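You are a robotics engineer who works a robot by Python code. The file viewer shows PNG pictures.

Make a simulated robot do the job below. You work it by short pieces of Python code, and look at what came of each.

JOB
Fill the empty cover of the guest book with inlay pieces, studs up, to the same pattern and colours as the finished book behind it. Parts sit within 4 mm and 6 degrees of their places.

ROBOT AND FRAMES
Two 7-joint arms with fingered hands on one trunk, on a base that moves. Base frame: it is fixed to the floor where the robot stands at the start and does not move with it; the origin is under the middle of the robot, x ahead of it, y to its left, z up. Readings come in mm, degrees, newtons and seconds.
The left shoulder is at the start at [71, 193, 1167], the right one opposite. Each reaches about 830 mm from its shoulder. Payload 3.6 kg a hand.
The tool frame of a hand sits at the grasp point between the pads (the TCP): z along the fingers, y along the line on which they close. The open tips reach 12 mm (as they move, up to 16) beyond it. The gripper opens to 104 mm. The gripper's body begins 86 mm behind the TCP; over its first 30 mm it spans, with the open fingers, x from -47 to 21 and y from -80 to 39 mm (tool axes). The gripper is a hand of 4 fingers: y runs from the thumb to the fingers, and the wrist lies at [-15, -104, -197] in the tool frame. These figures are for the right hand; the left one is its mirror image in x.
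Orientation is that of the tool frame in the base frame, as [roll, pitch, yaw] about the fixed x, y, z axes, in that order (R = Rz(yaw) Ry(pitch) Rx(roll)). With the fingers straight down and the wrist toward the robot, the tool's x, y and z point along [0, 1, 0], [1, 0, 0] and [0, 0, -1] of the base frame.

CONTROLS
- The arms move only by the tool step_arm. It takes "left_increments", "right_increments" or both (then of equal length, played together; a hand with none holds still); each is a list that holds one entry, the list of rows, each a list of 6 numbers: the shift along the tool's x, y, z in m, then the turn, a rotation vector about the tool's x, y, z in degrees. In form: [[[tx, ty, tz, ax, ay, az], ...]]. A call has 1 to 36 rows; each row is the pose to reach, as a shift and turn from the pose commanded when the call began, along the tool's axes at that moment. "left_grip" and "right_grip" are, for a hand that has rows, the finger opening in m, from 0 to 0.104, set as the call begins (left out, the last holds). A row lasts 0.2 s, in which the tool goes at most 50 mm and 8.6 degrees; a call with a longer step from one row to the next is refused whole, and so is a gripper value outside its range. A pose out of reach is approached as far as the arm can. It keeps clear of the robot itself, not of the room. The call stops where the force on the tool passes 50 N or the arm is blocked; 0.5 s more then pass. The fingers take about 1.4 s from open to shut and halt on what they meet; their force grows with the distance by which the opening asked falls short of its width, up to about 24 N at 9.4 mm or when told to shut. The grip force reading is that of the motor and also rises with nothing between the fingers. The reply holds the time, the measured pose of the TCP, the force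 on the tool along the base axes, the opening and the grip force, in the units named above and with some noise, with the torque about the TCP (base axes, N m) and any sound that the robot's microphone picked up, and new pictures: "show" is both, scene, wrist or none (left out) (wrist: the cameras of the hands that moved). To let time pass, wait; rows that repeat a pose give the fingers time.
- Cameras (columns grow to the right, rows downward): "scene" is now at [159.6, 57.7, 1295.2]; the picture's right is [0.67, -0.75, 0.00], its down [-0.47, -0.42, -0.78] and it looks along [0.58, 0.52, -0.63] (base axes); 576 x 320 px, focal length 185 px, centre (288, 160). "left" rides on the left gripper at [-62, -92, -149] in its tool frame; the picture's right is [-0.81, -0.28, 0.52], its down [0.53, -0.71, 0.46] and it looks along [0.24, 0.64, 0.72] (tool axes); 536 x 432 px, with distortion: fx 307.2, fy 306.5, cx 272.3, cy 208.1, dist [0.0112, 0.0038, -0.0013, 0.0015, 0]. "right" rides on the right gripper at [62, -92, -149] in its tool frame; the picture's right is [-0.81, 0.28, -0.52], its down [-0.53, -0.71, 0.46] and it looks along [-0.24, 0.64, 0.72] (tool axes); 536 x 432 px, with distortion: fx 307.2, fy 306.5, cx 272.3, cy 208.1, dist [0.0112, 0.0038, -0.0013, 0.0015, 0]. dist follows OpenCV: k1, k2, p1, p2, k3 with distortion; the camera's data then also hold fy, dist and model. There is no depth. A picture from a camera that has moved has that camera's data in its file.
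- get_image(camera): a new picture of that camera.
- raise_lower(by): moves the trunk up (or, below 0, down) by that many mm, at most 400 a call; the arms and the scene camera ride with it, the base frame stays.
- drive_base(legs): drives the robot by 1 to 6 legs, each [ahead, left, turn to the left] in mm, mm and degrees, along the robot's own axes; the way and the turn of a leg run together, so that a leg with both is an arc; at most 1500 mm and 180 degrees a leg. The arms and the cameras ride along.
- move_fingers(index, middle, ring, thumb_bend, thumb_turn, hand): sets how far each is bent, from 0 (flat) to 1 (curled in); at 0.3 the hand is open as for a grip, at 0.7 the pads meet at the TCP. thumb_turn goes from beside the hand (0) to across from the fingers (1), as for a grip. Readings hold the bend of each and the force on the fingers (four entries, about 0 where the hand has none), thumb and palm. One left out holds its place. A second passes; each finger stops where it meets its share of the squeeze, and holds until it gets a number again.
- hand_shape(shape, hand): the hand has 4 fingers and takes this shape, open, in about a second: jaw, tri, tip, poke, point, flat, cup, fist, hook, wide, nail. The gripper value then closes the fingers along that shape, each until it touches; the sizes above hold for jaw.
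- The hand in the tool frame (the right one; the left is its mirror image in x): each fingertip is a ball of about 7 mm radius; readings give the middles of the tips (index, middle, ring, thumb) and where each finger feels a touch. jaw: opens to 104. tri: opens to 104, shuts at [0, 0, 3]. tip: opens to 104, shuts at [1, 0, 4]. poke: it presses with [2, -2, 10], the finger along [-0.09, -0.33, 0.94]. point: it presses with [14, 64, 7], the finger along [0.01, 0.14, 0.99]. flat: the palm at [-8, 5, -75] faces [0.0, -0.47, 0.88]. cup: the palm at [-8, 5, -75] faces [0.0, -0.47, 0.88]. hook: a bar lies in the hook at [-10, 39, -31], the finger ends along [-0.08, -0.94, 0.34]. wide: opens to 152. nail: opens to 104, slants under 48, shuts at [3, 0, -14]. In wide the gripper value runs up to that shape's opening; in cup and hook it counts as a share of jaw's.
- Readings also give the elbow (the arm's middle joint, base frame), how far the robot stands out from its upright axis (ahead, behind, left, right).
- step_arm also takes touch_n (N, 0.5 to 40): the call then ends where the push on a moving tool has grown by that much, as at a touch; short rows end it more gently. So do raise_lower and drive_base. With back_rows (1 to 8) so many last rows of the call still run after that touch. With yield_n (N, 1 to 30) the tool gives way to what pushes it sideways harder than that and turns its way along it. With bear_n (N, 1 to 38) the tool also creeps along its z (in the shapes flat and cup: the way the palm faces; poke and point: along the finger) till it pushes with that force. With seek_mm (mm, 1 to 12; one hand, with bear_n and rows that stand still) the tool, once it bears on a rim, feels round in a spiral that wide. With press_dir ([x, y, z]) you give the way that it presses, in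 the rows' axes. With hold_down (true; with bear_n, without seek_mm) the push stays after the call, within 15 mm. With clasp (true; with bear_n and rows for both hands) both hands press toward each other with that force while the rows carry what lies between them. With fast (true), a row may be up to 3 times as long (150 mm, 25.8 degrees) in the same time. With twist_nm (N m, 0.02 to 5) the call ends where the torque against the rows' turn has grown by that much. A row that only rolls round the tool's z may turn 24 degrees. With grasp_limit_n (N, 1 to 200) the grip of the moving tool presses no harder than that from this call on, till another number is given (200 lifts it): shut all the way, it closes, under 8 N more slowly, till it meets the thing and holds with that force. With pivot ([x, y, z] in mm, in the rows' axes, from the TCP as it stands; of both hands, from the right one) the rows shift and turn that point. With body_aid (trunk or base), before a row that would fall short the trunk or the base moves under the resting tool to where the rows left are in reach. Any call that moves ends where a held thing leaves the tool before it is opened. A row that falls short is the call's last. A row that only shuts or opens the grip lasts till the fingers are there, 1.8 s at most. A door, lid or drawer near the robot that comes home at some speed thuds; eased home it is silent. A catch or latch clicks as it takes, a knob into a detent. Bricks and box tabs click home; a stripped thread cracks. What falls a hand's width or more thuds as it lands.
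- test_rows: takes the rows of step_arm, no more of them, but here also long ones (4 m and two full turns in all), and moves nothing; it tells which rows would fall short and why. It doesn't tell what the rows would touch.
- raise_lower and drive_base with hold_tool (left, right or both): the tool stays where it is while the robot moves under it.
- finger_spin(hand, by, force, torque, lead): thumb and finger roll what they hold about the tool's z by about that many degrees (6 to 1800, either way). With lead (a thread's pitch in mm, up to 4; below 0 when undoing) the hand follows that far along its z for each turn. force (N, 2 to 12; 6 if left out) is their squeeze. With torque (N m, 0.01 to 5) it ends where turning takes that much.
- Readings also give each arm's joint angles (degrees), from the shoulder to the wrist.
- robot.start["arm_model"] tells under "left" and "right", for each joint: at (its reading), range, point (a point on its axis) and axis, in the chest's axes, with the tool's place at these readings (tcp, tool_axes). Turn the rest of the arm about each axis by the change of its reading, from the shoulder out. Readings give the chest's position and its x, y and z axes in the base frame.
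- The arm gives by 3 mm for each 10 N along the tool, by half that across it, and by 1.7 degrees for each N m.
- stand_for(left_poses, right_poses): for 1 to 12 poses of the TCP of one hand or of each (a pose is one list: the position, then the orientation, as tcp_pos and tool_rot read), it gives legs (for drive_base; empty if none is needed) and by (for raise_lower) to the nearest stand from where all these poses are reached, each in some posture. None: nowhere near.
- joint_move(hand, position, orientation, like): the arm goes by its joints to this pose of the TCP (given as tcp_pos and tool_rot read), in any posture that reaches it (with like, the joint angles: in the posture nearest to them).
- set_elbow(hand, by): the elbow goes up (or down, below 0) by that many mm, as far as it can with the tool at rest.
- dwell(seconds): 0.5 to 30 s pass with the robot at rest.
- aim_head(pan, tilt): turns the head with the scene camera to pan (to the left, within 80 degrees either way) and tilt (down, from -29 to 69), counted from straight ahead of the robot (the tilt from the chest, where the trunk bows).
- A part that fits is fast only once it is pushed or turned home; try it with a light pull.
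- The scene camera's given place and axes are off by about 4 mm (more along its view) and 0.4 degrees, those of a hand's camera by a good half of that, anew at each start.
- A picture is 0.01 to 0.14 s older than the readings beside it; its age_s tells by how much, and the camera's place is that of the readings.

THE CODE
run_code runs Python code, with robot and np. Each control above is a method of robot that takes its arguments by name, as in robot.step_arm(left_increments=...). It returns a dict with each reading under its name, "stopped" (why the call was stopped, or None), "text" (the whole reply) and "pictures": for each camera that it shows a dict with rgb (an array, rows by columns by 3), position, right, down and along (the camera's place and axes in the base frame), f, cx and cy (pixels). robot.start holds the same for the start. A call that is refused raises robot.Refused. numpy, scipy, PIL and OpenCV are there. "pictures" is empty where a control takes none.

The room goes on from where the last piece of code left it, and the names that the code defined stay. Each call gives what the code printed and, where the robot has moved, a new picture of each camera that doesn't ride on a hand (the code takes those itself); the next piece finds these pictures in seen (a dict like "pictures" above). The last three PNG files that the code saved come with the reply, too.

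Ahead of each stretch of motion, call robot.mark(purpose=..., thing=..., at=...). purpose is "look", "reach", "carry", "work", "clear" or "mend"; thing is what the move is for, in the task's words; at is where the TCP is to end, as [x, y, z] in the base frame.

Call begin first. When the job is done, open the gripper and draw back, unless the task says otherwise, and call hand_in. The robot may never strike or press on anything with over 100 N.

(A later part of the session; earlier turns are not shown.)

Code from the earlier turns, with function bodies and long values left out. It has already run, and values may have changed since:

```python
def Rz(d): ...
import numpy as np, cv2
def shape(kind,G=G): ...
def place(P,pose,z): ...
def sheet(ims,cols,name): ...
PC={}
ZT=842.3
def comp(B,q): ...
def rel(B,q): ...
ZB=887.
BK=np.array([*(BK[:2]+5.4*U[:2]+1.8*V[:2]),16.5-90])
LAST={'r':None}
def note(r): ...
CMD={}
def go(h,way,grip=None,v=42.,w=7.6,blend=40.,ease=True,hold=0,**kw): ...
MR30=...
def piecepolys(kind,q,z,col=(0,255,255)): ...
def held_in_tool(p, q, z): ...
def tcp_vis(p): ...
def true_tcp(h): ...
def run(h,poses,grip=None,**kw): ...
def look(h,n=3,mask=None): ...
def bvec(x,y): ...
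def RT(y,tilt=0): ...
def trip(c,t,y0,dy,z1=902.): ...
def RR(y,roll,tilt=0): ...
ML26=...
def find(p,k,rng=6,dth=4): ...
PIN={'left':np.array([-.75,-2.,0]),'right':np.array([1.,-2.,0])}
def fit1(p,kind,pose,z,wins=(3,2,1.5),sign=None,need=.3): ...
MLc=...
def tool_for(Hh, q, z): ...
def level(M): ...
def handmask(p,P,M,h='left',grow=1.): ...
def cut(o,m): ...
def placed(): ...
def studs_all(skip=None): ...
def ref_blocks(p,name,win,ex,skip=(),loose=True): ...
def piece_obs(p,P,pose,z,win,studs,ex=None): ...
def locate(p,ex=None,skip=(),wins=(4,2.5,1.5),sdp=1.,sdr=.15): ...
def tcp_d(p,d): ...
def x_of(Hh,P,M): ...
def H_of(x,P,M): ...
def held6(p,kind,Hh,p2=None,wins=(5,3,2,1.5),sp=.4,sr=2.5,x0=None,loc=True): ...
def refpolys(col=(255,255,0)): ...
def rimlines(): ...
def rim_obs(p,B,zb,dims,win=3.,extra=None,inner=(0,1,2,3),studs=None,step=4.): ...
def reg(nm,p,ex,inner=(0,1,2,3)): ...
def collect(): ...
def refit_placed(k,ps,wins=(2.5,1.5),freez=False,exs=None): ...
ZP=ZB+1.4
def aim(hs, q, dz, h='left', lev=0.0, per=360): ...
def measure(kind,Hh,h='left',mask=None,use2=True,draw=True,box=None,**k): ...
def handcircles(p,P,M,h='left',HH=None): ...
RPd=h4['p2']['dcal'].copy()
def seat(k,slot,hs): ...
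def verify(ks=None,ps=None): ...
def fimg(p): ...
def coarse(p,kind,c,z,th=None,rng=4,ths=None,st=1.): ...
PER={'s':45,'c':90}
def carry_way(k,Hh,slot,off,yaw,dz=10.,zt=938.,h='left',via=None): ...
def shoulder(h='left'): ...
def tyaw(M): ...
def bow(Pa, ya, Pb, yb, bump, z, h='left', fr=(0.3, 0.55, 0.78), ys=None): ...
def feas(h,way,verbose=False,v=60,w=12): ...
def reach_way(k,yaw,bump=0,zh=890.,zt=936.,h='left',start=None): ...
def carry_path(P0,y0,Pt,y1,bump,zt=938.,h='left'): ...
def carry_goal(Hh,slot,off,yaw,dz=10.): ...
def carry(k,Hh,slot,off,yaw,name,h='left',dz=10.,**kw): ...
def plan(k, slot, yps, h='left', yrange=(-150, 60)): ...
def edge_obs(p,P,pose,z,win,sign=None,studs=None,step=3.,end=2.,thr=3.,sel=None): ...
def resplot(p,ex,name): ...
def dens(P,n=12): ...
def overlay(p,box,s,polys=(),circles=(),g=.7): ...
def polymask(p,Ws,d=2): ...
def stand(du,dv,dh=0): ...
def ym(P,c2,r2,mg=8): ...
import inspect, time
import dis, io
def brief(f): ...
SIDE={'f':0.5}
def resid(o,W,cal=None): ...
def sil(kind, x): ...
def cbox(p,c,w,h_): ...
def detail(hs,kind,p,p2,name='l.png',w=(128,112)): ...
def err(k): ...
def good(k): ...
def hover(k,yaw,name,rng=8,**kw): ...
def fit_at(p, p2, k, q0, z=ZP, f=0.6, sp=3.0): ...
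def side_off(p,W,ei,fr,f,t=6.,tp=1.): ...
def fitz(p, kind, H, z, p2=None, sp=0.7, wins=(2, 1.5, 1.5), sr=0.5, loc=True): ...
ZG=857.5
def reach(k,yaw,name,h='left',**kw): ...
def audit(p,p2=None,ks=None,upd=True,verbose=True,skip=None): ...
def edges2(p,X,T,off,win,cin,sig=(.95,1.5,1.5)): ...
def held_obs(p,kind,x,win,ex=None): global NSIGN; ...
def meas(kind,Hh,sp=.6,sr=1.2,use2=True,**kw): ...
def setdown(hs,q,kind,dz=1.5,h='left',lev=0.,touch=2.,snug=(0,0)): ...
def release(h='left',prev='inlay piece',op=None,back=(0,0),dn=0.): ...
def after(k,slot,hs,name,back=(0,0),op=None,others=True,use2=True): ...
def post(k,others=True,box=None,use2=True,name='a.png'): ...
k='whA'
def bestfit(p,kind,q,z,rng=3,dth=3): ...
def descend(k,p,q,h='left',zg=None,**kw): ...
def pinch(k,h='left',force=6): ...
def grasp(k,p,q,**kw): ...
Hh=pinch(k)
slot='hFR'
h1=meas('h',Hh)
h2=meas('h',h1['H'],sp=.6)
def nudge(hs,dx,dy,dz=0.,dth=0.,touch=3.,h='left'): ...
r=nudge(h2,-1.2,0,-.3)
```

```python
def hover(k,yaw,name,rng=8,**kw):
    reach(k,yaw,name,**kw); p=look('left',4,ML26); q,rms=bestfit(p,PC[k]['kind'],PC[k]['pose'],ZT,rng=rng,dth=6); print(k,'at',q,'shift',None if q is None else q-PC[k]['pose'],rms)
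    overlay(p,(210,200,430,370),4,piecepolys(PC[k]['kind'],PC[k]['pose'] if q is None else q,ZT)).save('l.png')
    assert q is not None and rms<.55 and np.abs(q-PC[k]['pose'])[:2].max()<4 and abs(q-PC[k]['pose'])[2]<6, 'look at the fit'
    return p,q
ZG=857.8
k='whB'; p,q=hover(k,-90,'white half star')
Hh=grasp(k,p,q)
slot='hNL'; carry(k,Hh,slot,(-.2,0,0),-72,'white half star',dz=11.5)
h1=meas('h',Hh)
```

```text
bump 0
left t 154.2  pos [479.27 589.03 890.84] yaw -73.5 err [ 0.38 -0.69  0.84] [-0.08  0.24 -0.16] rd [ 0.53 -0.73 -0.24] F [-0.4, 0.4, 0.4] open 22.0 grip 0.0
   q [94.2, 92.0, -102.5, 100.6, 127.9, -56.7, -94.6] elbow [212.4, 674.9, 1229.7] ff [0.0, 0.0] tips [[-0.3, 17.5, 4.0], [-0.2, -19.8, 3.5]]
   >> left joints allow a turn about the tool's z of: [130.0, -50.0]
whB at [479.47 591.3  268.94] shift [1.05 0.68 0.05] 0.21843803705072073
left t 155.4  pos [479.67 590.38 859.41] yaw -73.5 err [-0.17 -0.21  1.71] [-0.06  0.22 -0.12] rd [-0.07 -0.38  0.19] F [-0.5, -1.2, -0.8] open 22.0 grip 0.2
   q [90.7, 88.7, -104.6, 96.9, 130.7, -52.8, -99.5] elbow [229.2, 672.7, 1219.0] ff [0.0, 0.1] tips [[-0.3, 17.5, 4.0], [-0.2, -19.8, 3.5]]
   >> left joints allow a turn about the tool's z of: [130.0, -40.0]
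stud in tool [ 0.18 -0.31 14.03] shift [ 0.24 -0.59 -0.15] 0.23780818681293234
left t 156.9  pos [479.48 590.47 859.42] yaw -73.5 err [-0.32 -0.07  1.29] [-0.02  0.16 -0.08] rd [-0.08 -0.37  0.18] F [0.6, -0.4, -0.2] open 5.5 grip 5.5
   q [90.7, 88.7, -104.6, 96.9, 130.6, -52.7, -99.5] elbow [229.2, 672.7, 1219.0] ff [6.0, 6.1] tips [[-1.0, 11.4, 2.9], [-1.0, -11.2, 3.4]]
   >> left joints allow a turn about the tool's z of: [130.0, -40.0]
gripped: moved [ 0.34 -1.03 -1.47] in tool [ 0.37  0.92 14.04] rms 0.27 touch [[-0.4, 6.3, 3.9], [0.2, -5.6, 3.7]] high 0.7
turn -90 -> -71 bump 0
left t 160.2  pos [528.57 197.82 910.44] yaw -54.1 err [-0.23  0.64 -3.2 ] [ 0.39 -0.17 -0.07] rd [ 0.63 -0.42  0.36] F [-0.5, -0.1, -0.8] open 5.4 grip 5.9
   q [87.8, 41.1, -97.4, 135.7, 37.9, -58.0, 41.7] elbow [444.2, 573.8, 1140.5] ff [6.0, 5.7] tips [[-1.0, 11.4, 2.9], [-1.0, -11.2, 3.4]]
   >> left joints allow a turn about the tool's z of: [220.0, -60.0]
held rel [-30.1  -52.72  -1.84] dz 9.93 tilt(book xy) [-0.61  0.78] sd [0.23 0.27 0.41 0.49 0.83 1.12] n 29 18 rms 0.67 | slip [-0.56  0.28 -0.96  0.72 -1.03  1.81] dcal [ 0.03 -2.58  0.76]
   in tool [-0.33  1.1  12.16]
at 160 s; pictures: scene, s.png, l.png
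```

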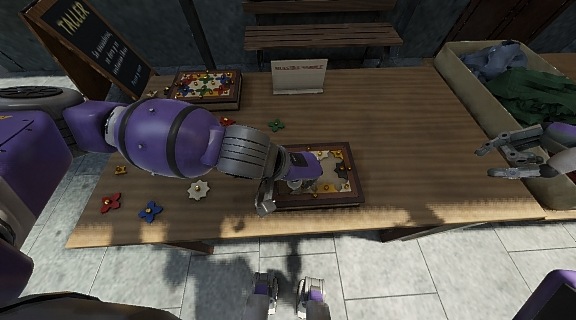

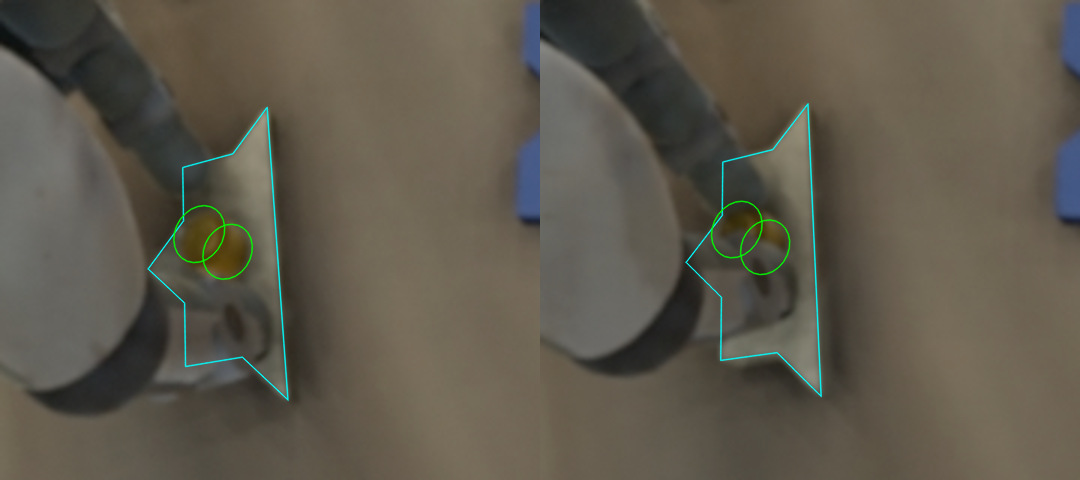

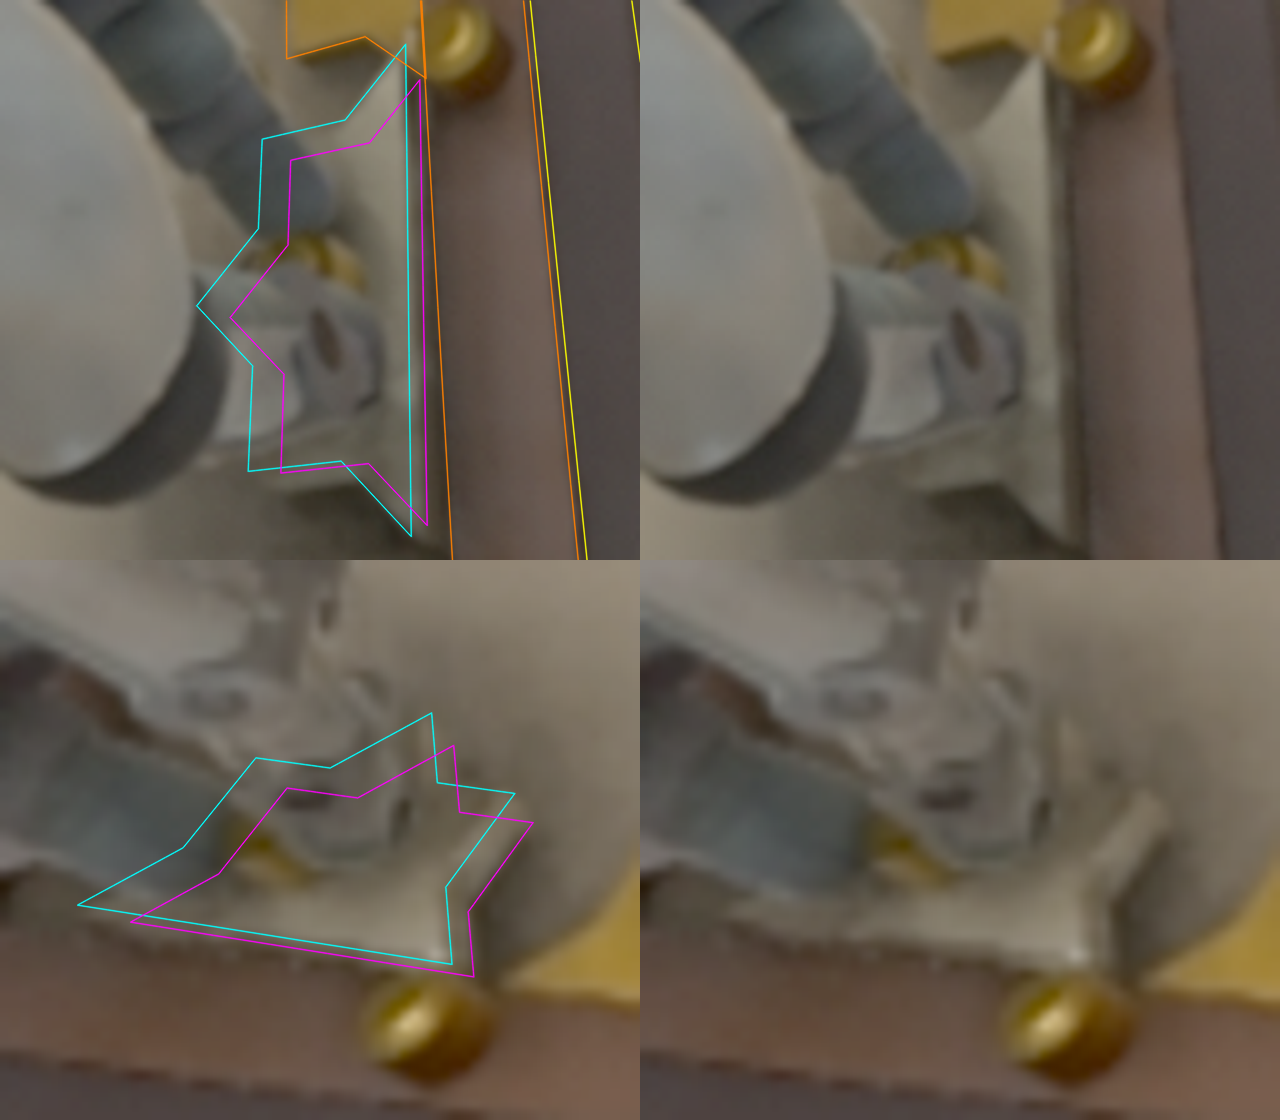

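```python
import contextlib
def score(hs):
    s=0
    for o in (hs['o'],hs['o2']):
        if o is not None and len(o['ei']): s+=np.exp(-.5*(resid(o,hs['W'])/.45)**2).sum()
    return s
def multi(p,kind,Hh,p2,sp=.6,sr=1.2,starts=((0,0,0),(0,-1.2,0),(0,1.2,0),(1.2,0,0),(-1.2,0,0),(0,0,2.5),(0,0,-2.5)),verbose=False):
    res=[]
    for i,(dx,dy,dt) in enumerate(starts):
        H=(Hh[0]+[dx,dy,0],Rz(dt)@Hh[1]); b=io.StringIO()
        with contextlib.redirect_stdout(b): hs=held6(p,kind,H,p2,sp=sp*1.3,sr=sr,wins=(2.5,2,1.5,1.5),loc=True)
        res.append((score(hs),hs,b.getvalue().strip(),p['dcal'].copy(),None if p2 is None else p2['dcal'].copy()))
        if verbose: print('%.1f'%res[-1][0],res[-1][2][:118],hs['H'][0])
    s,hs,t,d1,d2=max(res,key=lambda t:t[0]); p['dcal']=d1
    if p2 is not None: p2['dcal']=d2
    print('%.1f'%s,t,'| in tool',hs['H'][0],'| spread',np.std([r[1]['q'][:2] for r in res if r[0]>.85*s],0)); hs.update(cmd=CMD['left'],p=p,p2=p2); return hs
t0=time.time(); hs=multi(h1['p'],'h',(np.array([0,.2,13.]),Hh[1]),h1['p2'],verbose=True); print(time.time()-t0); detail(hs,'h',h1['p'],h1['p2'])
```

```text
27.6 held rel [-30.23 -52.86  -1.56] dz 10.32 tilt(book xy) [-0.15  1.22] sd [0.25 0.28 0.46 0.5  0.87 1.13] n 28 17 rms 0. [-0.43  0.92 11.76]
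41.8 held rel [-31.43 -52.97   0.09] dz 9.55 tilt(book xy) [ 0.46 -0.47] sd [0.25 0.25 0.46 0.47 0.87 1.12] n 33 19 rms 0.2 [-0.14 -0.25 12.48]
27.5 held rel [-30.01 -52.84  -1.77] dz 10.24 tilt(book xy) [-0.34  1.17] sd [0.25 0.28 0.46 0.51 0.87 1.12] n 28 17 rms 0. [-0.47  1.13 11.85]
26.4 held rel [-30.24 -52.78  -1.65] dz 10.14 tilt(book xy) [-0.5   1.04] sd [0.25 0.28 0.46 0.51 0.87 1.13] n 29 17 rms 0. [-0.34  0.94 11.95]
42.1 held rel [-31.28 -53.     0.03] dz 9.64 tilt(book xy) [ 0.63 -0.35] sd [0.25 0.25 0.46 0.47 0.87 1.12] n 33 19 rms 0.2 [-0.22 -0.12 12.39]
27.7 held rel [-30.   -52.8   -2.12] dz 10.12 tilt(book xy) [-0.21  0.6 ] sd [0.25 0.29 0.46 0.51 0.88 1.13] n 28 18 rms 0. [-0.45  1.16 11.96]
41.3 held rel [-31.43 -53.01   0.36] dz 9.65 tilt(book xy) [0.4  0.03] sd [0.25 0.25 0.46 0.46 0.87 1.12] n 33 19 rms 0.21  [-0.17 -0.26 12.39]
42.1 held rel [-31.28 -53.     0.03] dz 9.64 tilt(book xy) [ 0.63 -0.35] sd [0.25 0.25 0.46 0.47 0.87 1.12] n 33 19 rms 0.21 | slip [ 1.01 -0.42 -0.6  -0.72 -0.22 -0.06] dcal [ 0.14 -2.51  0.8 ] | in tool [-0.22 -0.12 12.39] | spread [0.07 0.02]
15.923583030700684
at 160 s; pictures: l.png
```

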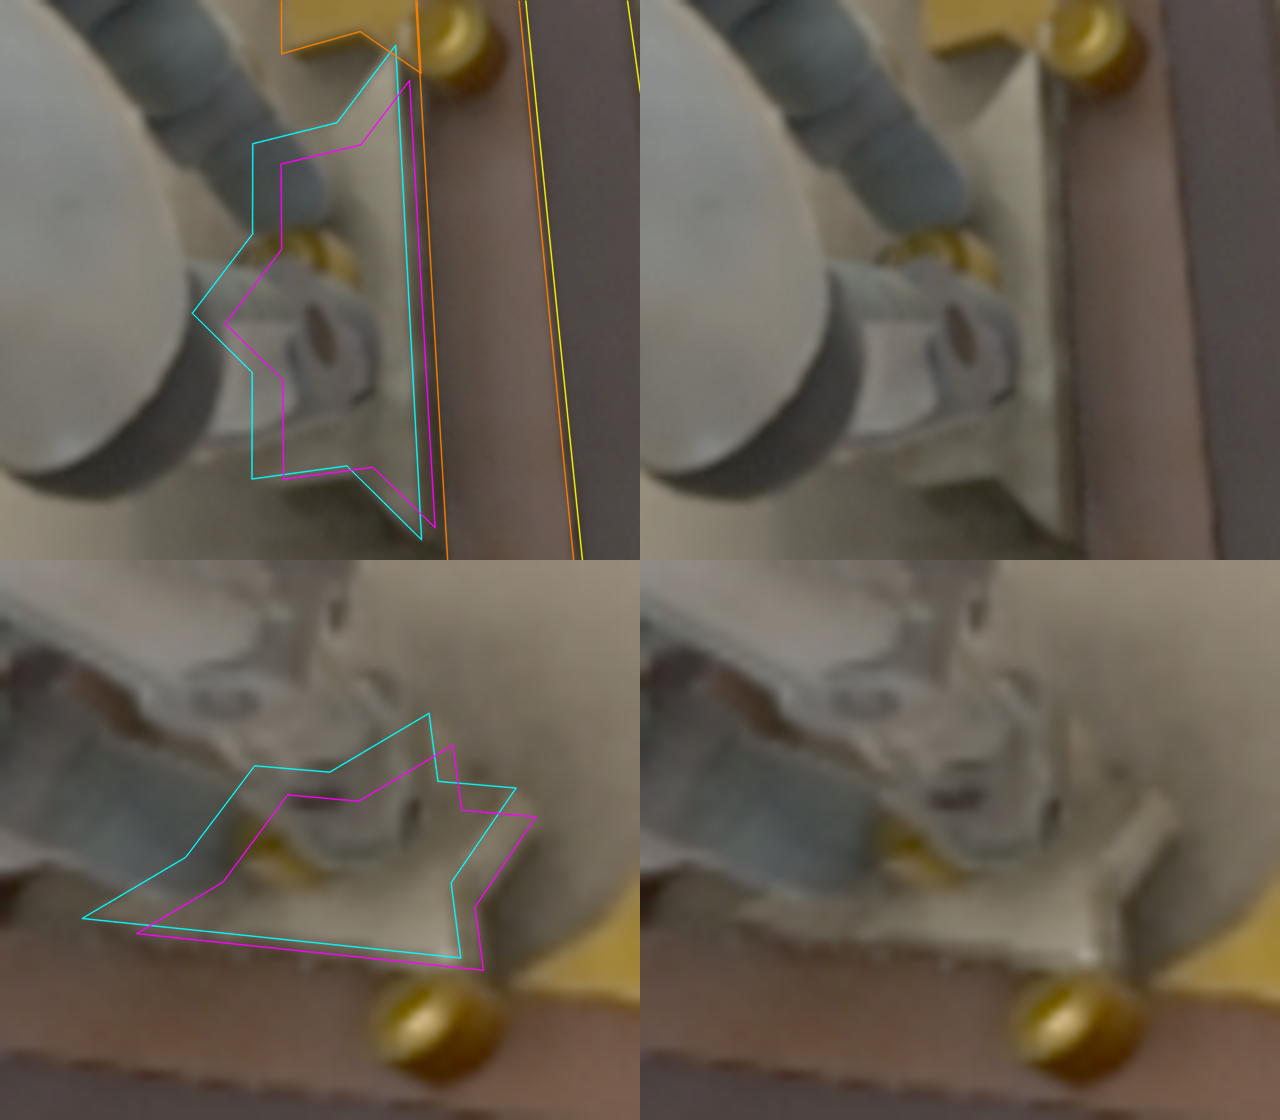

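```python
def meas(kind,Hh,sp=.6,sr=1.2,use2=True,**kw):
    SIDE['f']=.5; p=look('left',4,MLc); p2=look('right',3,MR30) if use2 else None
    if p2 is not None: p2['dcal']=RPd.copy()
    with contextlib.redirect_stdout(io.StringIO()): h0=held6(p,kind,Hh,p2,sp=sp,sr=sr)
    h_=multi(p,kind,Hh,p2,sp,sr,**kw); detail(h_,kind,p,p2); return h_
r=setdown(hs,(-32.1,-51.9,0),'h',snug=(0,-.8)); print(r['stopped'],r.get('left_touch'))
h2=meas('h',hs['H'],sp=.5)
```

```text
left t 161.9  pos [528.9  198.74 904.95] yaw -54.2 err [0.18 0.3  1.38] [ 0.16 -0.04 -0.06] rd [ 0.2  -0.14  0.25] F [-0.5, -0.3, 0.5] open 5.4 grip 6.1
   q [86.9, 41.3, -97.8, 135.1, 36.9, -57.1, 41.2] elbow [441.6, 575.6, 1132.1] ff [6.0, 5.7] tips [[-1.0, 11.4, 2.9], [-1.0, -11.2, 3.4]]
   >> left joints allow a turn about the tool's z of: [220.0, -60.0]
None [[-0.2, 7.3, 4.7], None, None, [-0.2, -4.9, 4.3]]
45.6 held rel [-32.38 -52.26  -0.34] dz 2.84 tilt(book xy) [-0.16 -0.49] sd [0.22 0.24 0.42 0.46 0.83 1.1 ] n 34 16 rms 0.18 | slip [-0.95  0.17  0.18  0.09 -0.74  0.3 ] dcal [ 0.64 -1.63  1.4 ] | in tool [-0.08  0.04 12.57] | spread [0.29 0.27]
at 162 s; pictures: scene, l.png
```

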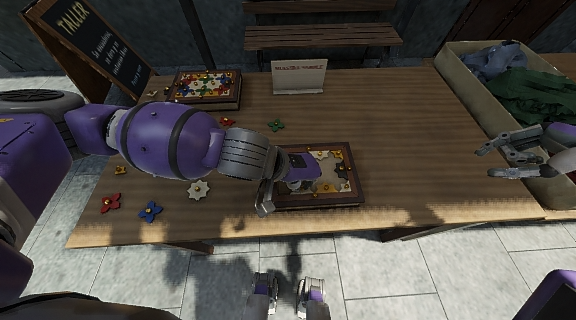

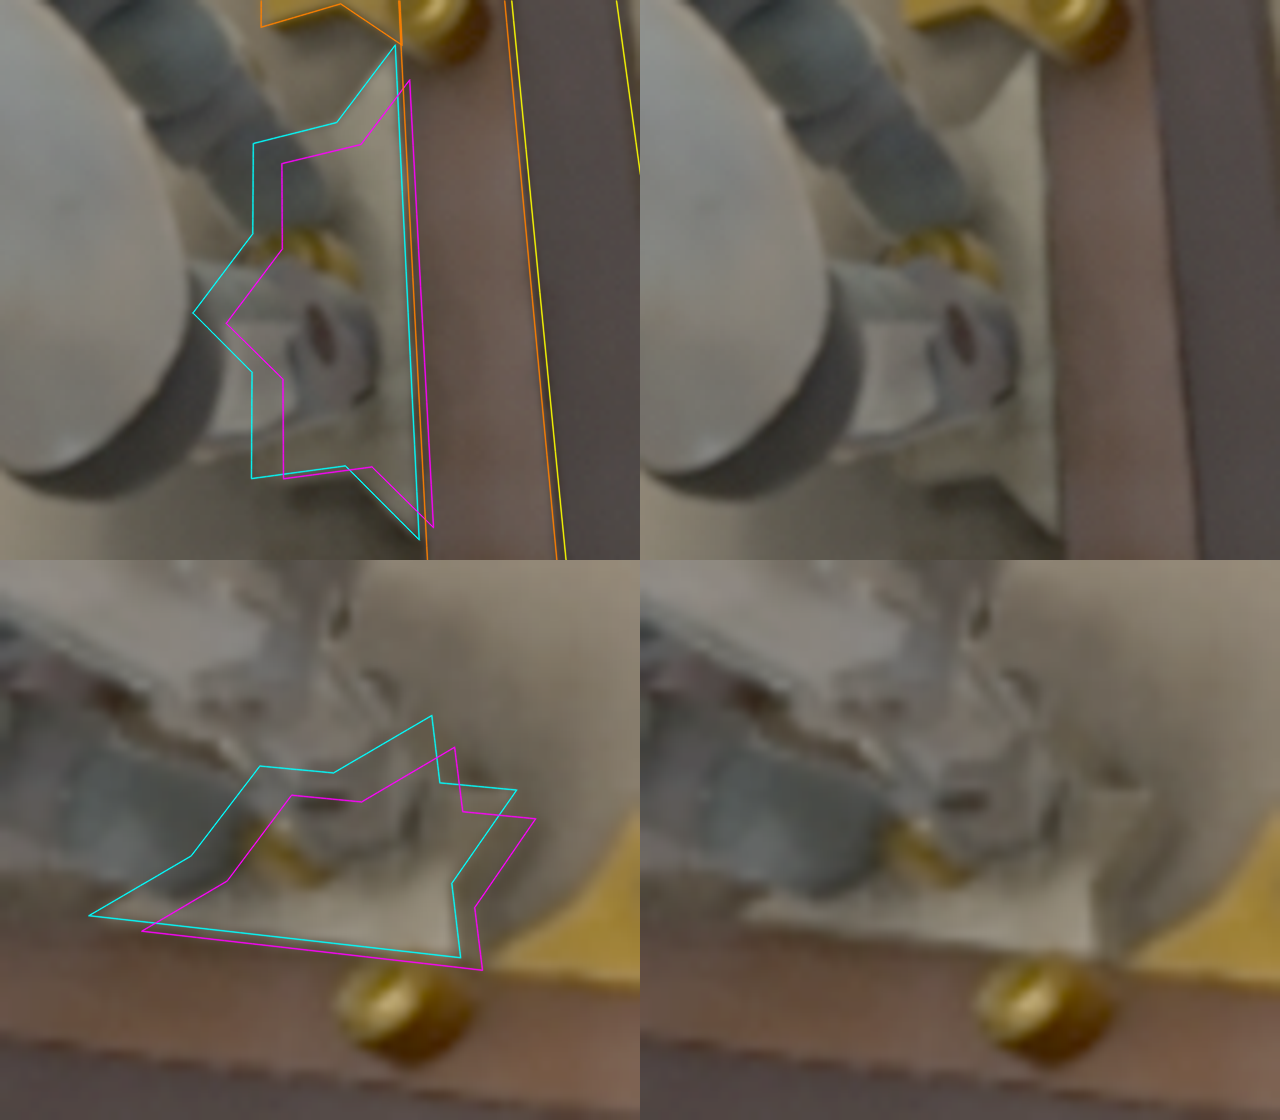

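```python
def setdown(hs,q,kind,dz=1.5,h='left',lev=0.,touch=2.,snug=(0,0)):
    P,M=aim(hs,q,dz,h,lev,PER.get(kind,360)); P=P.copy(); dP=max(0,min(1.,P[2]-(ZB+dz+hs['H'][0][2]))); P[2]-=dP; top=hs['c'][2]-ZB-dz+dP; sv=bvec(*snug)
    z1=max(top-1.5,7.2) if top>6.4 else None
    ps=[(P+[0,0,z1],M)] if z1 else []
    ps+=[(P+[0,0,z]+sv*np.clip((4.-z)/3.2,0,1),M) for z in (6.2,4.6,3.1,1.8,.8,0) if z<(z1-.8 if z1 else top-.3) or z==0]
    return run(h,ps,touch_n=touch)
r=nudge(h2,.2,-.4,-1.2,touch=2.)
pa,pb=after(k,slot,h2,'white half star')
plan('yqB','qNL',[-70,-80,-90])
```

```text
left t 162.5  pos [529.25 198.21 903.29] yaw -54.1 err [0.81 0.01 0.57] [ 0.06 -0.06  0.01] rd [ 0.35 -1.21  0.41] F [-0.1, 0.2, -0.8] open 5.5 grip 6.2
   q [86.7, 41.3, -97.9, 134.9, 36.7, -57.0, 41.2] elbow [443.9, 577.4, 1135.9] ff [6.0, 5.7] tips [[-1.0, 11.4, 2.9], [0.1, -11.6, 3.6]]
   >> left joints allow a turn about the tool's z of: [220.0, -60.0]
left t 164.8  pos [528.97 198.68 924.5 ] yaw -54.1 err [0.33 0.47 0.64] [ 0.02 -0.05  0.05] rd [ 0.23 -0.48 -0.1 ] F [-0.9, 0.1, 0.5] open 13.6 grip 0.0
   q [90.5, 41.5, -97.1, 137.2, 40.2, -58.6, 42.3] elbow [450.8, 576.6, 1146.6] ff [0.0, 0.0] tips [[-0.3, 15.1, 5.2], [-0.2, -16.7, 2.4]]
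   >> left joints allow a turn about the tool's z of: [220.0, -60.0]
coarse shift [0.29 0.96 0.  ]
   hNL err [-0.65  0.16  1.23] sd [0.08 0.15 0.21] dz -0.1 [35, 41] moved [-0.4   0.71  1.57]
   stripN err [-1.49 -0.2   0.04] sd [0.08 0.25 0.03] dz 0.0 [164, 159] moved [-0.63  0.    0.09]
yqB pick -70 bump 0 -> qNL [(-78, 0)]
yqB pick -80 bump 0 -> qNL [(-88, 0)]
yqB pick -90 bump 0 -> qNL [(-98, 0)]
at 165 s; pictures: scene, a.png
```

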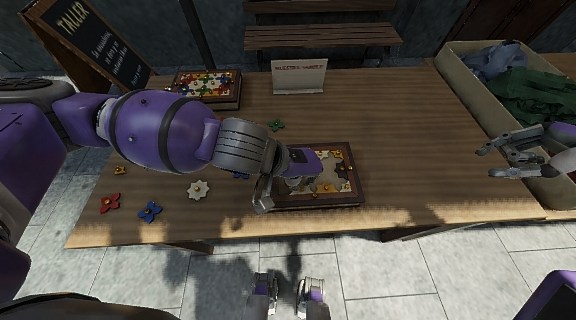

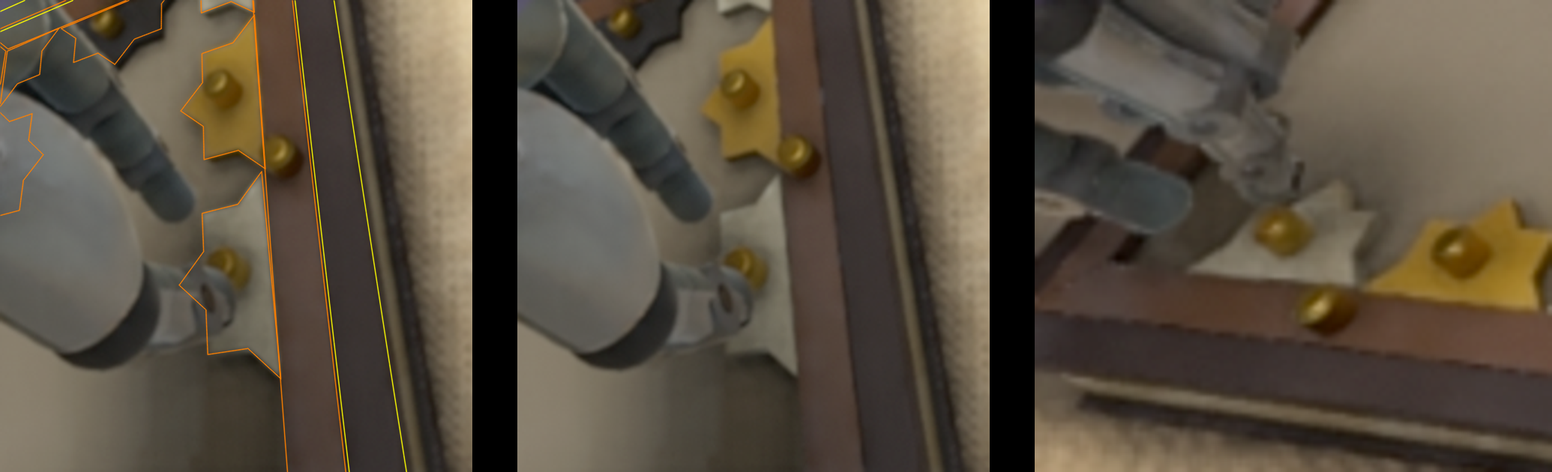

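```python
def setrel(k,dx=None,dy=None,dt=None):
    e=err(k); e=np.array([e[i] if v is None else v for i,v in enumerate((dx,dy,dt))]); q=rel(BK,PC[k]['pose']); PC[k]['pose']=comp(BK,q-err(k)+e)
setrel('lsB',dx=-.6); setrel('lsA',dx=.5,dy=.75)
k='yqB'; p,q=hover(k,-80,'yellow quarter star')
Hh=grasp(k,p,q)
slot='qNL'; carry(k,Hh,slot,(.4,.2,0),-88,'yellow quarter star',dz=11.5)
h1=meas('q',Hh)
```

```text
bump 0
left t 168.4  pos [480.36 743.61 888.97] yaw -63.2 err [-2.13 -0.92 -1.03] [-0.22  0.08  0.06] rd [-0.26 -0.61 -0.77] F [-0.2, 0.0, -0.1] open 19.5 grip 0.1
   q [95.6, 83.7, -107.5, 60.3, 144.8, -72.4, -114.4] elbow [256.0, 671.4, 1216.4] ff [0.0, 0.1] tips [[0.2, 18.3, 5.2], [0.1, -20.6, 3.2]]
   >> left joints allow a turn about the tool's z of: [80.0, -60.0]
yqB at [481.54 746.37 296.01] shift [-0.32  1.04  0.85] 0.14038752188836018
left t 169.6  pos [482.56 747.77 858.59] yaw -63.1 err [-0.21  1.95  0.66] [-0.03  0.03  0.12] rd [0.04 0.73 0.81] F [-0.6, -0.4, 0.1] open 19.5 grip 0.0
   q [89.6, 79.3, -108.0, 54.3, 150.3, -70.9, -119.7] elbow [272.3, 671.2, 1200.9] ff [0.0, 0.1] tips [[0.2, 18.3, 5.2], [0.1, -20.6, 3.2]]
   >> left joints allow a turn about the tool's z of: [70.0, -60.0]
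stud in tool [-0.09  0.67 13.21] shift [ 1.23  0.76 -0.59] 0.1844760568182322
left t 170.9  pos [482.6  747.74 858.58] yaw -63.1 err [-0.11  1.43  0.49] [-0.01  0.02  0.08] rd [0.   0.76 0.82] F [0.6, -1.1, -0.8] open 6.5 grip 5.7
   q [89.7, 79.4, -108.0, 54.3, 150.3, -70.9, -119.7] elbow [272.3, 671.2, 1200.9] ff [6.2, 6.3] tips [[-1.0, 10.2, 3.7], [0.4, -11.4, 2.9]]
   >> left joints allow a turn about the tool's z of: [70.0, -60.0]
gripped: moved [-0.04 -0.31 -4.01] in tool [-0.28  0.88 13.21] rms 0.33 touch [[-0.8, 5.8, 3.9], [0.2, -6.0, 3.7]] high 0.5
turn -80 -> -84 bump 0
left t 174.5  pos [513.84 247.14 912.99] yaw -67.5 err [-0.99  0.22 -0.22] [0.25 0.16 0.23] rd [ 0.36 -0.44  0.21] F [-0.1, 0.0, -1.1] open 6.9 grip 6.1
   q [95.6, 52.8, -103.6, 136.3, 54.6, -43.7, 16.4] elbow [406.3, 617.4, 1175.5] ff [6.2, 6.2] tips [[-1.0, 10.2, 3.7], [0.4, -11.4, 2.9]]
   >> left joints allow a turn about the tool's z of: [220.0, -20.0]
24.5 held rel [-83.82 -53.49  -0.84] dz 11.95 tilt(book xy) [-0.19  0.22] sd [0.25 0.33 0.47 0.71 1.   1.17] n 16 17 rms 0.25 | slip [ 0.88 -1.61 -0.89 -0.13 -0.15  1.11] dcal [-0.15 -1.69  1.33] | in tool [-0.63 -0.71 11.81] | spread [0.44 0.22]
at 174 s; pictures: scene, s.png, l.png
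```

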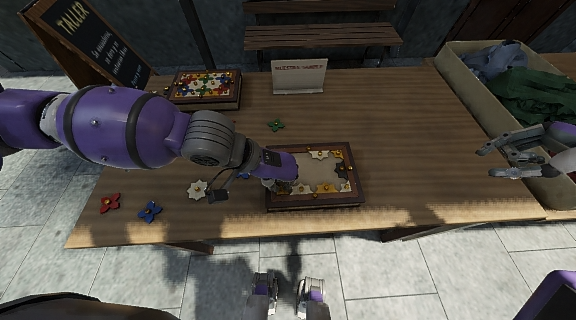

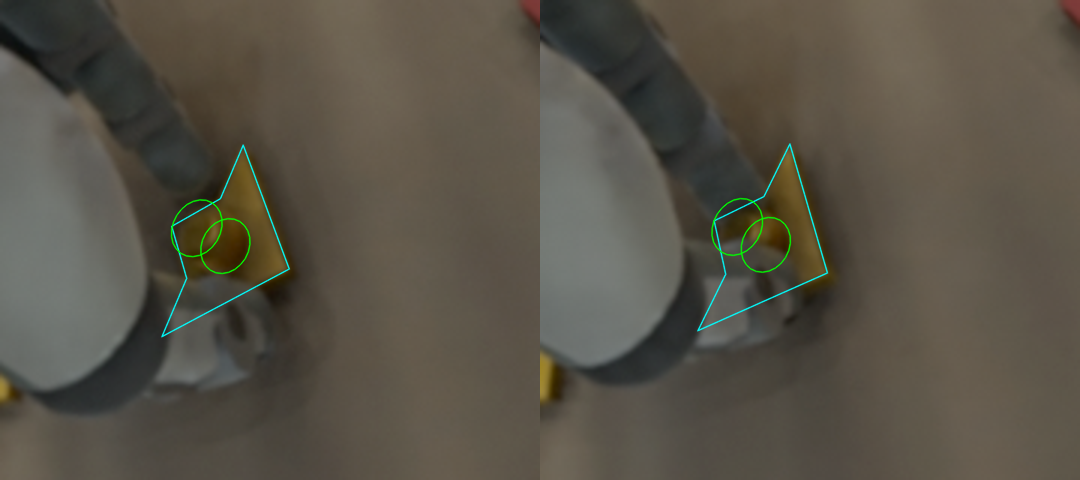

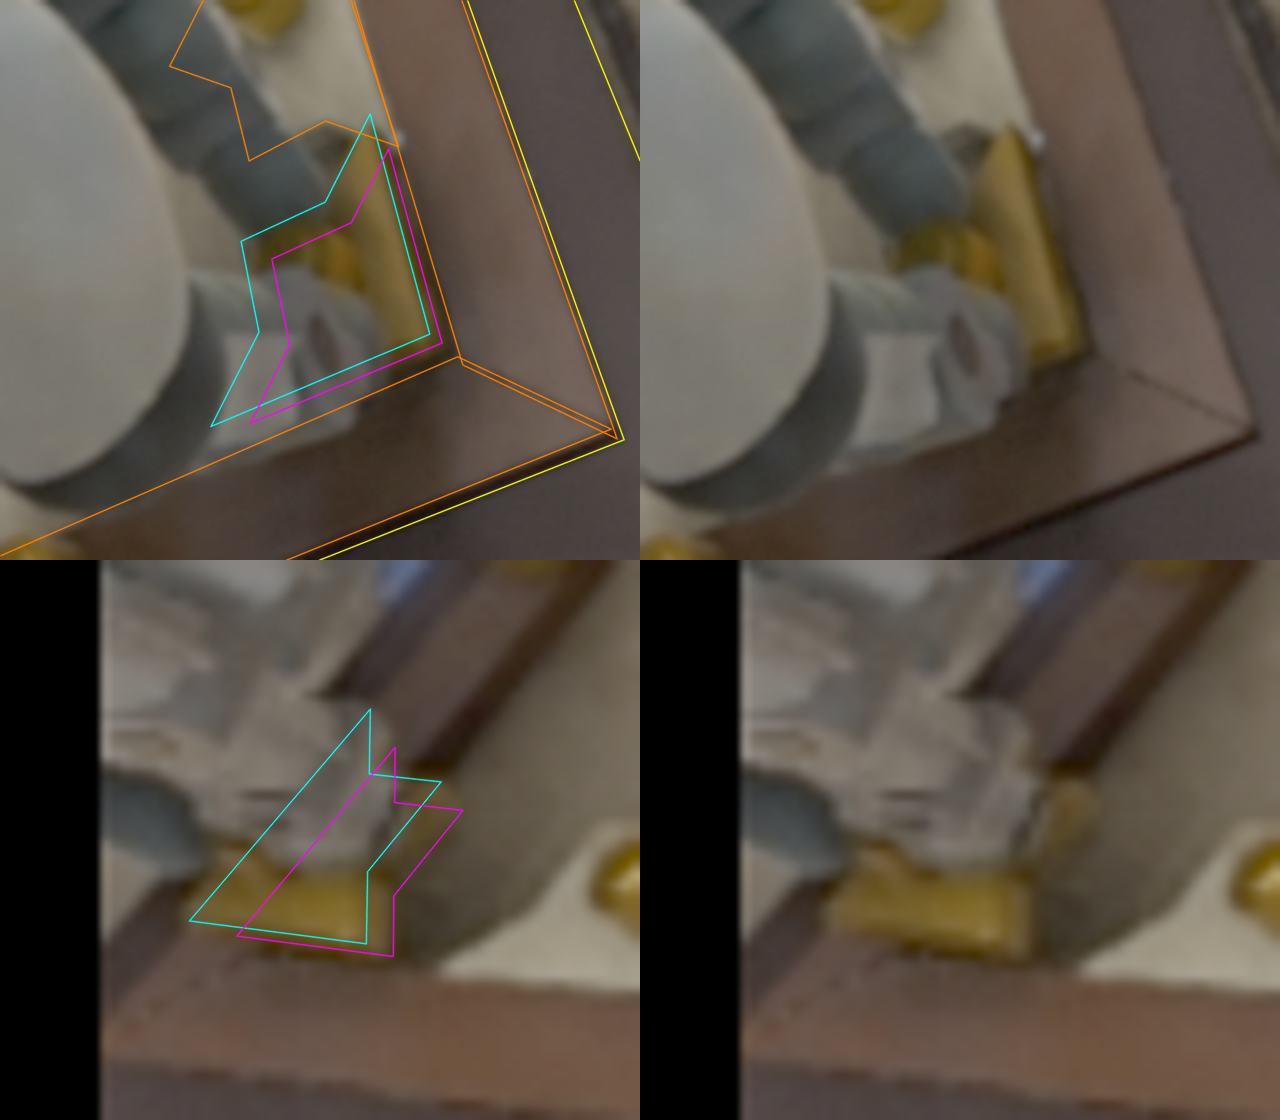

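```python
r=setdown(h1,(-83.1,-51.9,0),'q',snug=(-1.3,-.6)); print(r['stopped'],r.get('left_touch'))
h2=meas('q',h1['H'],sp=.5)
```

```text
left t 176.7 STOP pos [515.79 247.   900.94] yaw -67.0 err [ 0.77 -0.9  -1.37] [ 0.03  0.09 -0.23] rd [-0.19 -0.7   0.46] F [-0.2, -1.2, 0.1] open 6.9 grip 5.9
   q [93.9, 52.6, -103.9, 135.0, 52.7, -42.9, 16.5] elbow [406.7, 617.5, 1168.1] ff [6.2, 6.5] tips [[-1.0, 10.2, 3.7], [0.4, -11.4, 2.9]]
   >> left joints allow a turn about the tool's z of: [220.0, -30.0]
   >> stopped in row 7 (left hand): the force on the tool changed by as much as was asked; the commanded pose now lies on the row's line, as far along as th
stopped in row 7 (left hand): the force on the tool changed by as much as was asked; the commanded pose now lies on the row's line, as far along as the tool got [[-0.4, 5.2, 4.9], None, None, [0.7, -6.5, 3.6]]
25.2 held rel [-82.85 -50.85   0.07] dz 0.33 tilt(book xy) [0.07 0.8 ] sd [0.27 0.33 0.5  0.7  1.   1.17] n 17 14 rms 0.24 | slip [-0.58  0.69  0.69  0.56  0.2  -0.26] dcal [-0.2  -2.47  0.48] | in tool [ 0.02 -0.11 12.5 ] | spread [0.52 0.21]
at 177 s; pictures: scene, l.png
```

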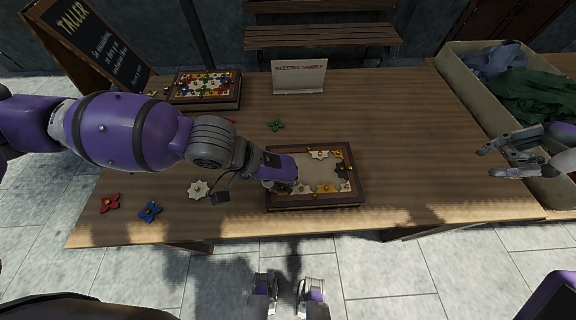

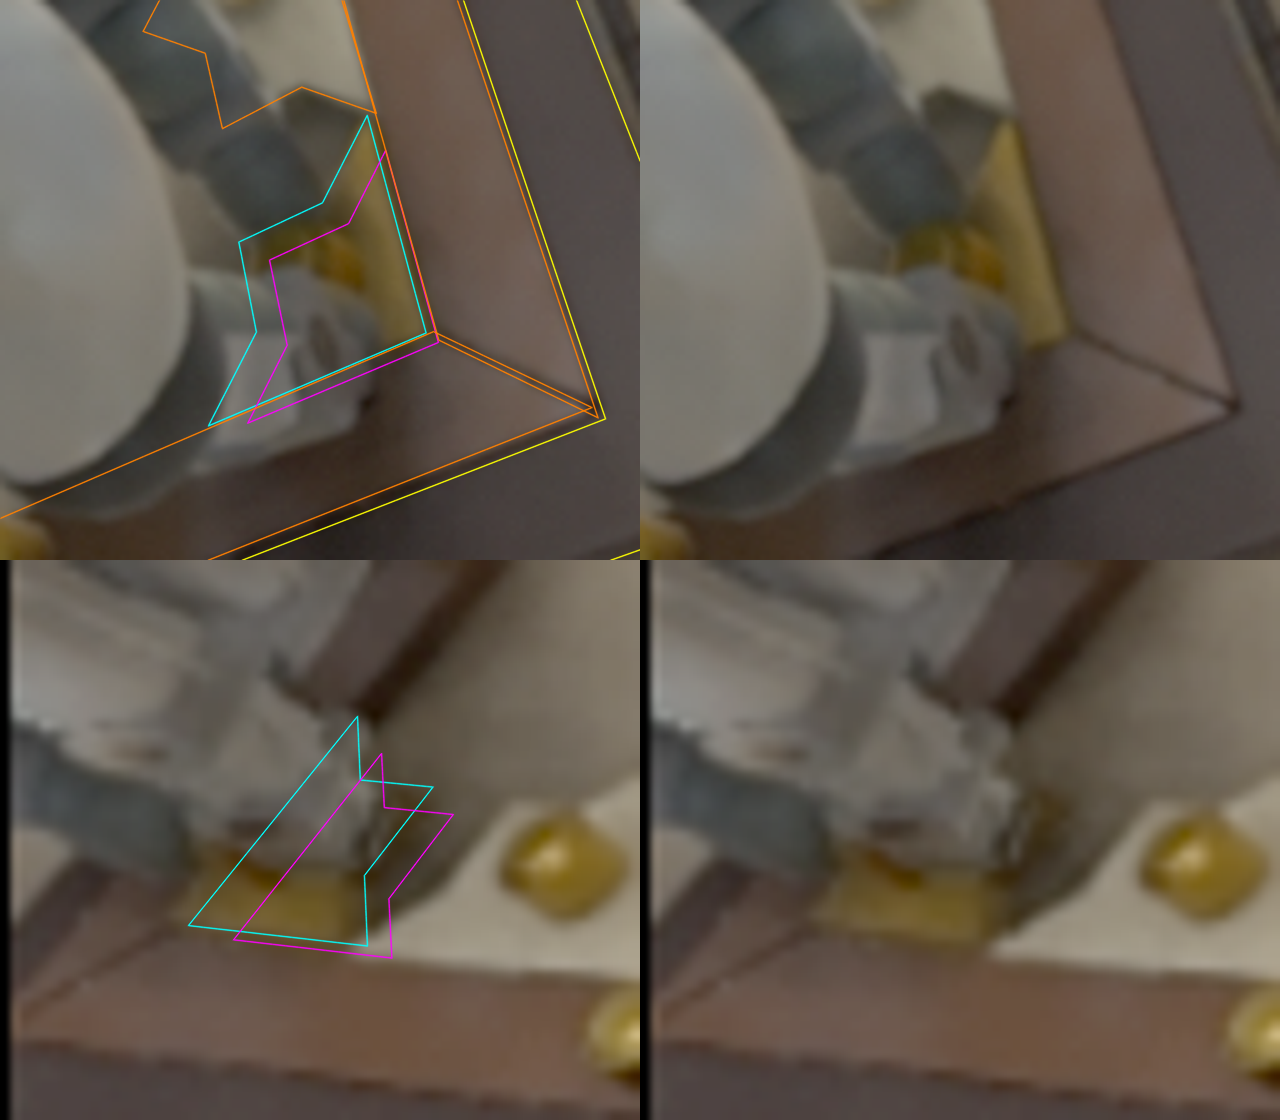

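```python
setrel('ssB',dx=-.4); h2['c'][:2]=comp(BK,np.array([-84.2,-52,0]))[:2]; h2['c'][2]=ZP
pa,pb=after(k,slot,h2,'yellow quarter star')
plan('yhA','hFL',[-90,-80,-70])
```

```text
left t 179.0  pos [515.26 248.1  922.2 ] yaw -67.0 err [-0.53  1.1   0.25] [-0.   -0.02  0.  ] rd [-0.16 -0.3  -0.1 ] F [0.5, 0.0, -0.4] open 17.1 grip 0.0
   q [96.4, 53.3, -102.4, 137.1, 56.0, -44.7, 16.7] elbow [409.0, 620.9, 1179.4] ff [0.1, 0.0] tips [[0.4, 15.4, 3.7], [-0.6, -16.2, 3.2]]
   >> left joints allow a turn about the tool's z of: [220.0, -20.0]
coarse shift [ 0.29  0.96 -3.  ]
   qNL err [-0.27  0.63 -0.98] sd [0.12 0.18 0.6 ] dz -0.4 [18, 32] moved [-0.1   0.53 -1.05]
   stripL err [-0.54  0.14 -0.02] sd [0.17 0.06 0.05] dz -0.3 [96, 96] moved [-0.14  0.2  -0.26]
   stripN err [ 0.23 -0.25  0.04] sd [0.06 0.16 0.03] dz 0.3 [162, 163] moved [ 0.83 -0.06  0.  ]
yhA pick -90 no
yhA pick -80 no
yhA pick -70 bump 0 -> hFL [(31, 0)]
at 179 s; pictures: scene, a.png
```

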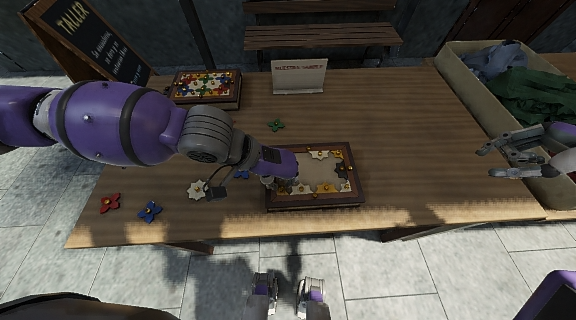

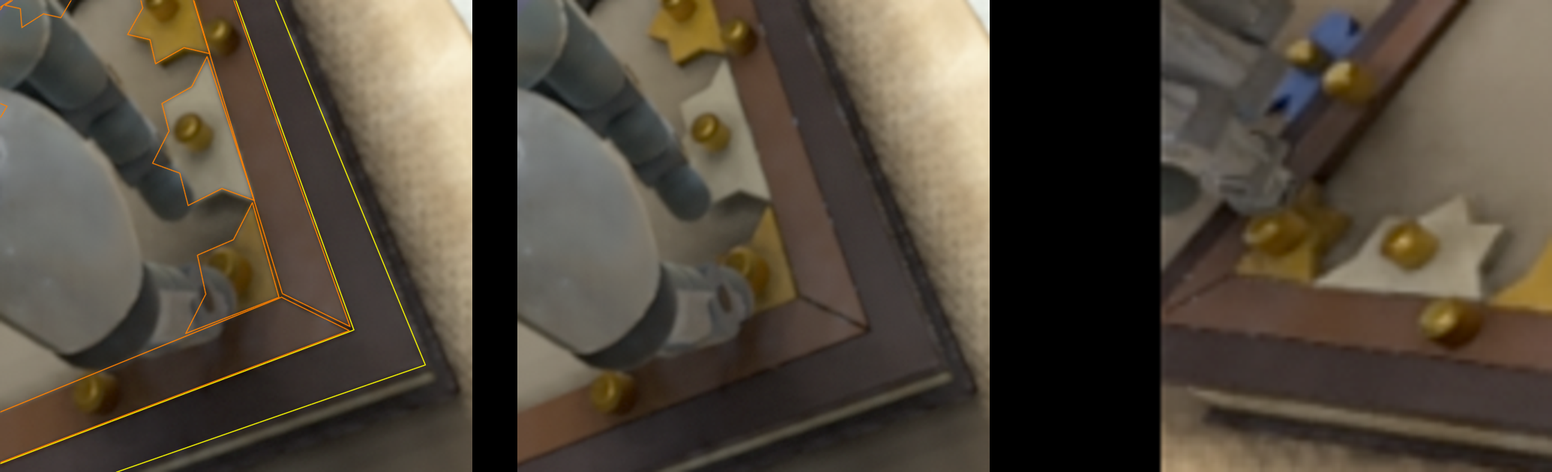

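```python
setrel('lsB',dx=0)
k='yhA'; p,q=hover(k,-66,'yellow half star')
Hh=grasp(k,p,q)
slot='hFL'; carry(k,Hh,slot,(-.4,0,0),35,'yellow half star',dz=11.5)
h1=meas('h',Hh)
```

```text
bump 0
left t 182.4  pos [558.48 769.72 889.78] yaw -49.4 err [ 0.32  0.39 -0.22] [-0.01 -0.36 -0.14] rd [ 0.42 -1.02  0.82] F [0.6, 0.5, -0.7] open 23.4 grip 0.0
   q [92.4, 71.5, -102.0, 41.9, 148.8, -71.4, -105.5] elbow [319.6, 662.8, 1196.9] ff [0.0, 0.0] tips [[0.3, 18.9, 4.0], [-0.9, -19.2, 3.3]]
   >> left joints allow a turn about the tool's z of: [10.0, -50.0]
yhA at [557.73 771.39   6.  ] shift [0.37 1.44 0.13] 0.17829544348316603
left t 183.7  pos [558.31 770.98 857.03] yaw -49.4 err [-0.14  0.32 -0.8 ] [-0.12  0.17 -0.02] rd [ 0.29 -0.08 -0.13] F [-0.7, 0.0, 0.3] open 23.4 grip 0.1
   q [82.7, 67.1, -91.4, 34.1, 146.6, -73.3, -108.3] elbow [331.3, 654.0, 1162.9] ff [0.0, 0.1] tips [[0.3, 18.9, 4.0], [-0.9, -19.2, 3.3]]
   >> left joints allow a turn about the tool's z of: [0.0, -50.0]
stud in tool [ 0.2  -0.44 11.65] shift [0.41 0.02 0.1 ] 0.24548213619747541
left t 185.2  pos [558.41 770.58 857.17] yaw -49.4 err [-0.   -0.16 -0.45] [-0.14  0.16 -0.02] rd [ 0.29 -0.08 -0.17] F [-0.4, -0.4, 0.2] open 7.8 grip 3.7
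   q [82.7, 67.1, -91.4, 34.1, 146.6, -73.3, -108.2] elbow [331.3, 654.0, 1162.9] ff [7.7, 5.8] tips [[-1.1, 11.9, 4.0], [-0.1, -10.8, 2.3]]
   >> left joints allow a turn about the tool's z of: [0.0, -50.0]
gripped: moved [ 0.86 -1.11  2.43] in tool [ 0.33  0.59 11.79] rms 0.32 touch [[-0.6, 8.9, 6.1], [-1.0, -7.7, 6.0]] high 2.9
turn -66 -> 32 bump 0
left t 189.3  pos [630.26 227.71 913.53] yaw 49.0 err [1.14 1.38 1.02] [ 0.09 -0.39  0.15] rd [0.44 0.29 0.67] F [0.1, 0.5, -0.4] open 9.5 grip 6.2
   q [97.6, 12.4, -101.5, 110.3, 48.8, -110.4, 138.9] elbow [535.8, 439.1, 1160.6] ff [5.4, 5.4] tips [[-1.1, 11.9, 4.0], [0.4, -10.0, 3.1]]
   >> left joints allow a turn about the tool's z of: [110.0, -40.0]
34.4 held rel [-31.5  53.6 178. ] dz 14.04 tilt(book xy) [ 1.37 -0.5 ] sd [0.27 0.32 0.51 0.56 1.04 1.  ] n 25 24 rms 0.40 | slip [-0.23 -0.56 -0.63 -0.58 -1.21 -0.38] dcal [ 0.6  -0.71 -1.26] | in tool [-0.07  0.12 11.37] | spread [0.11 0.12]
at 189 s; pictures: scene, s.png, l.png
```

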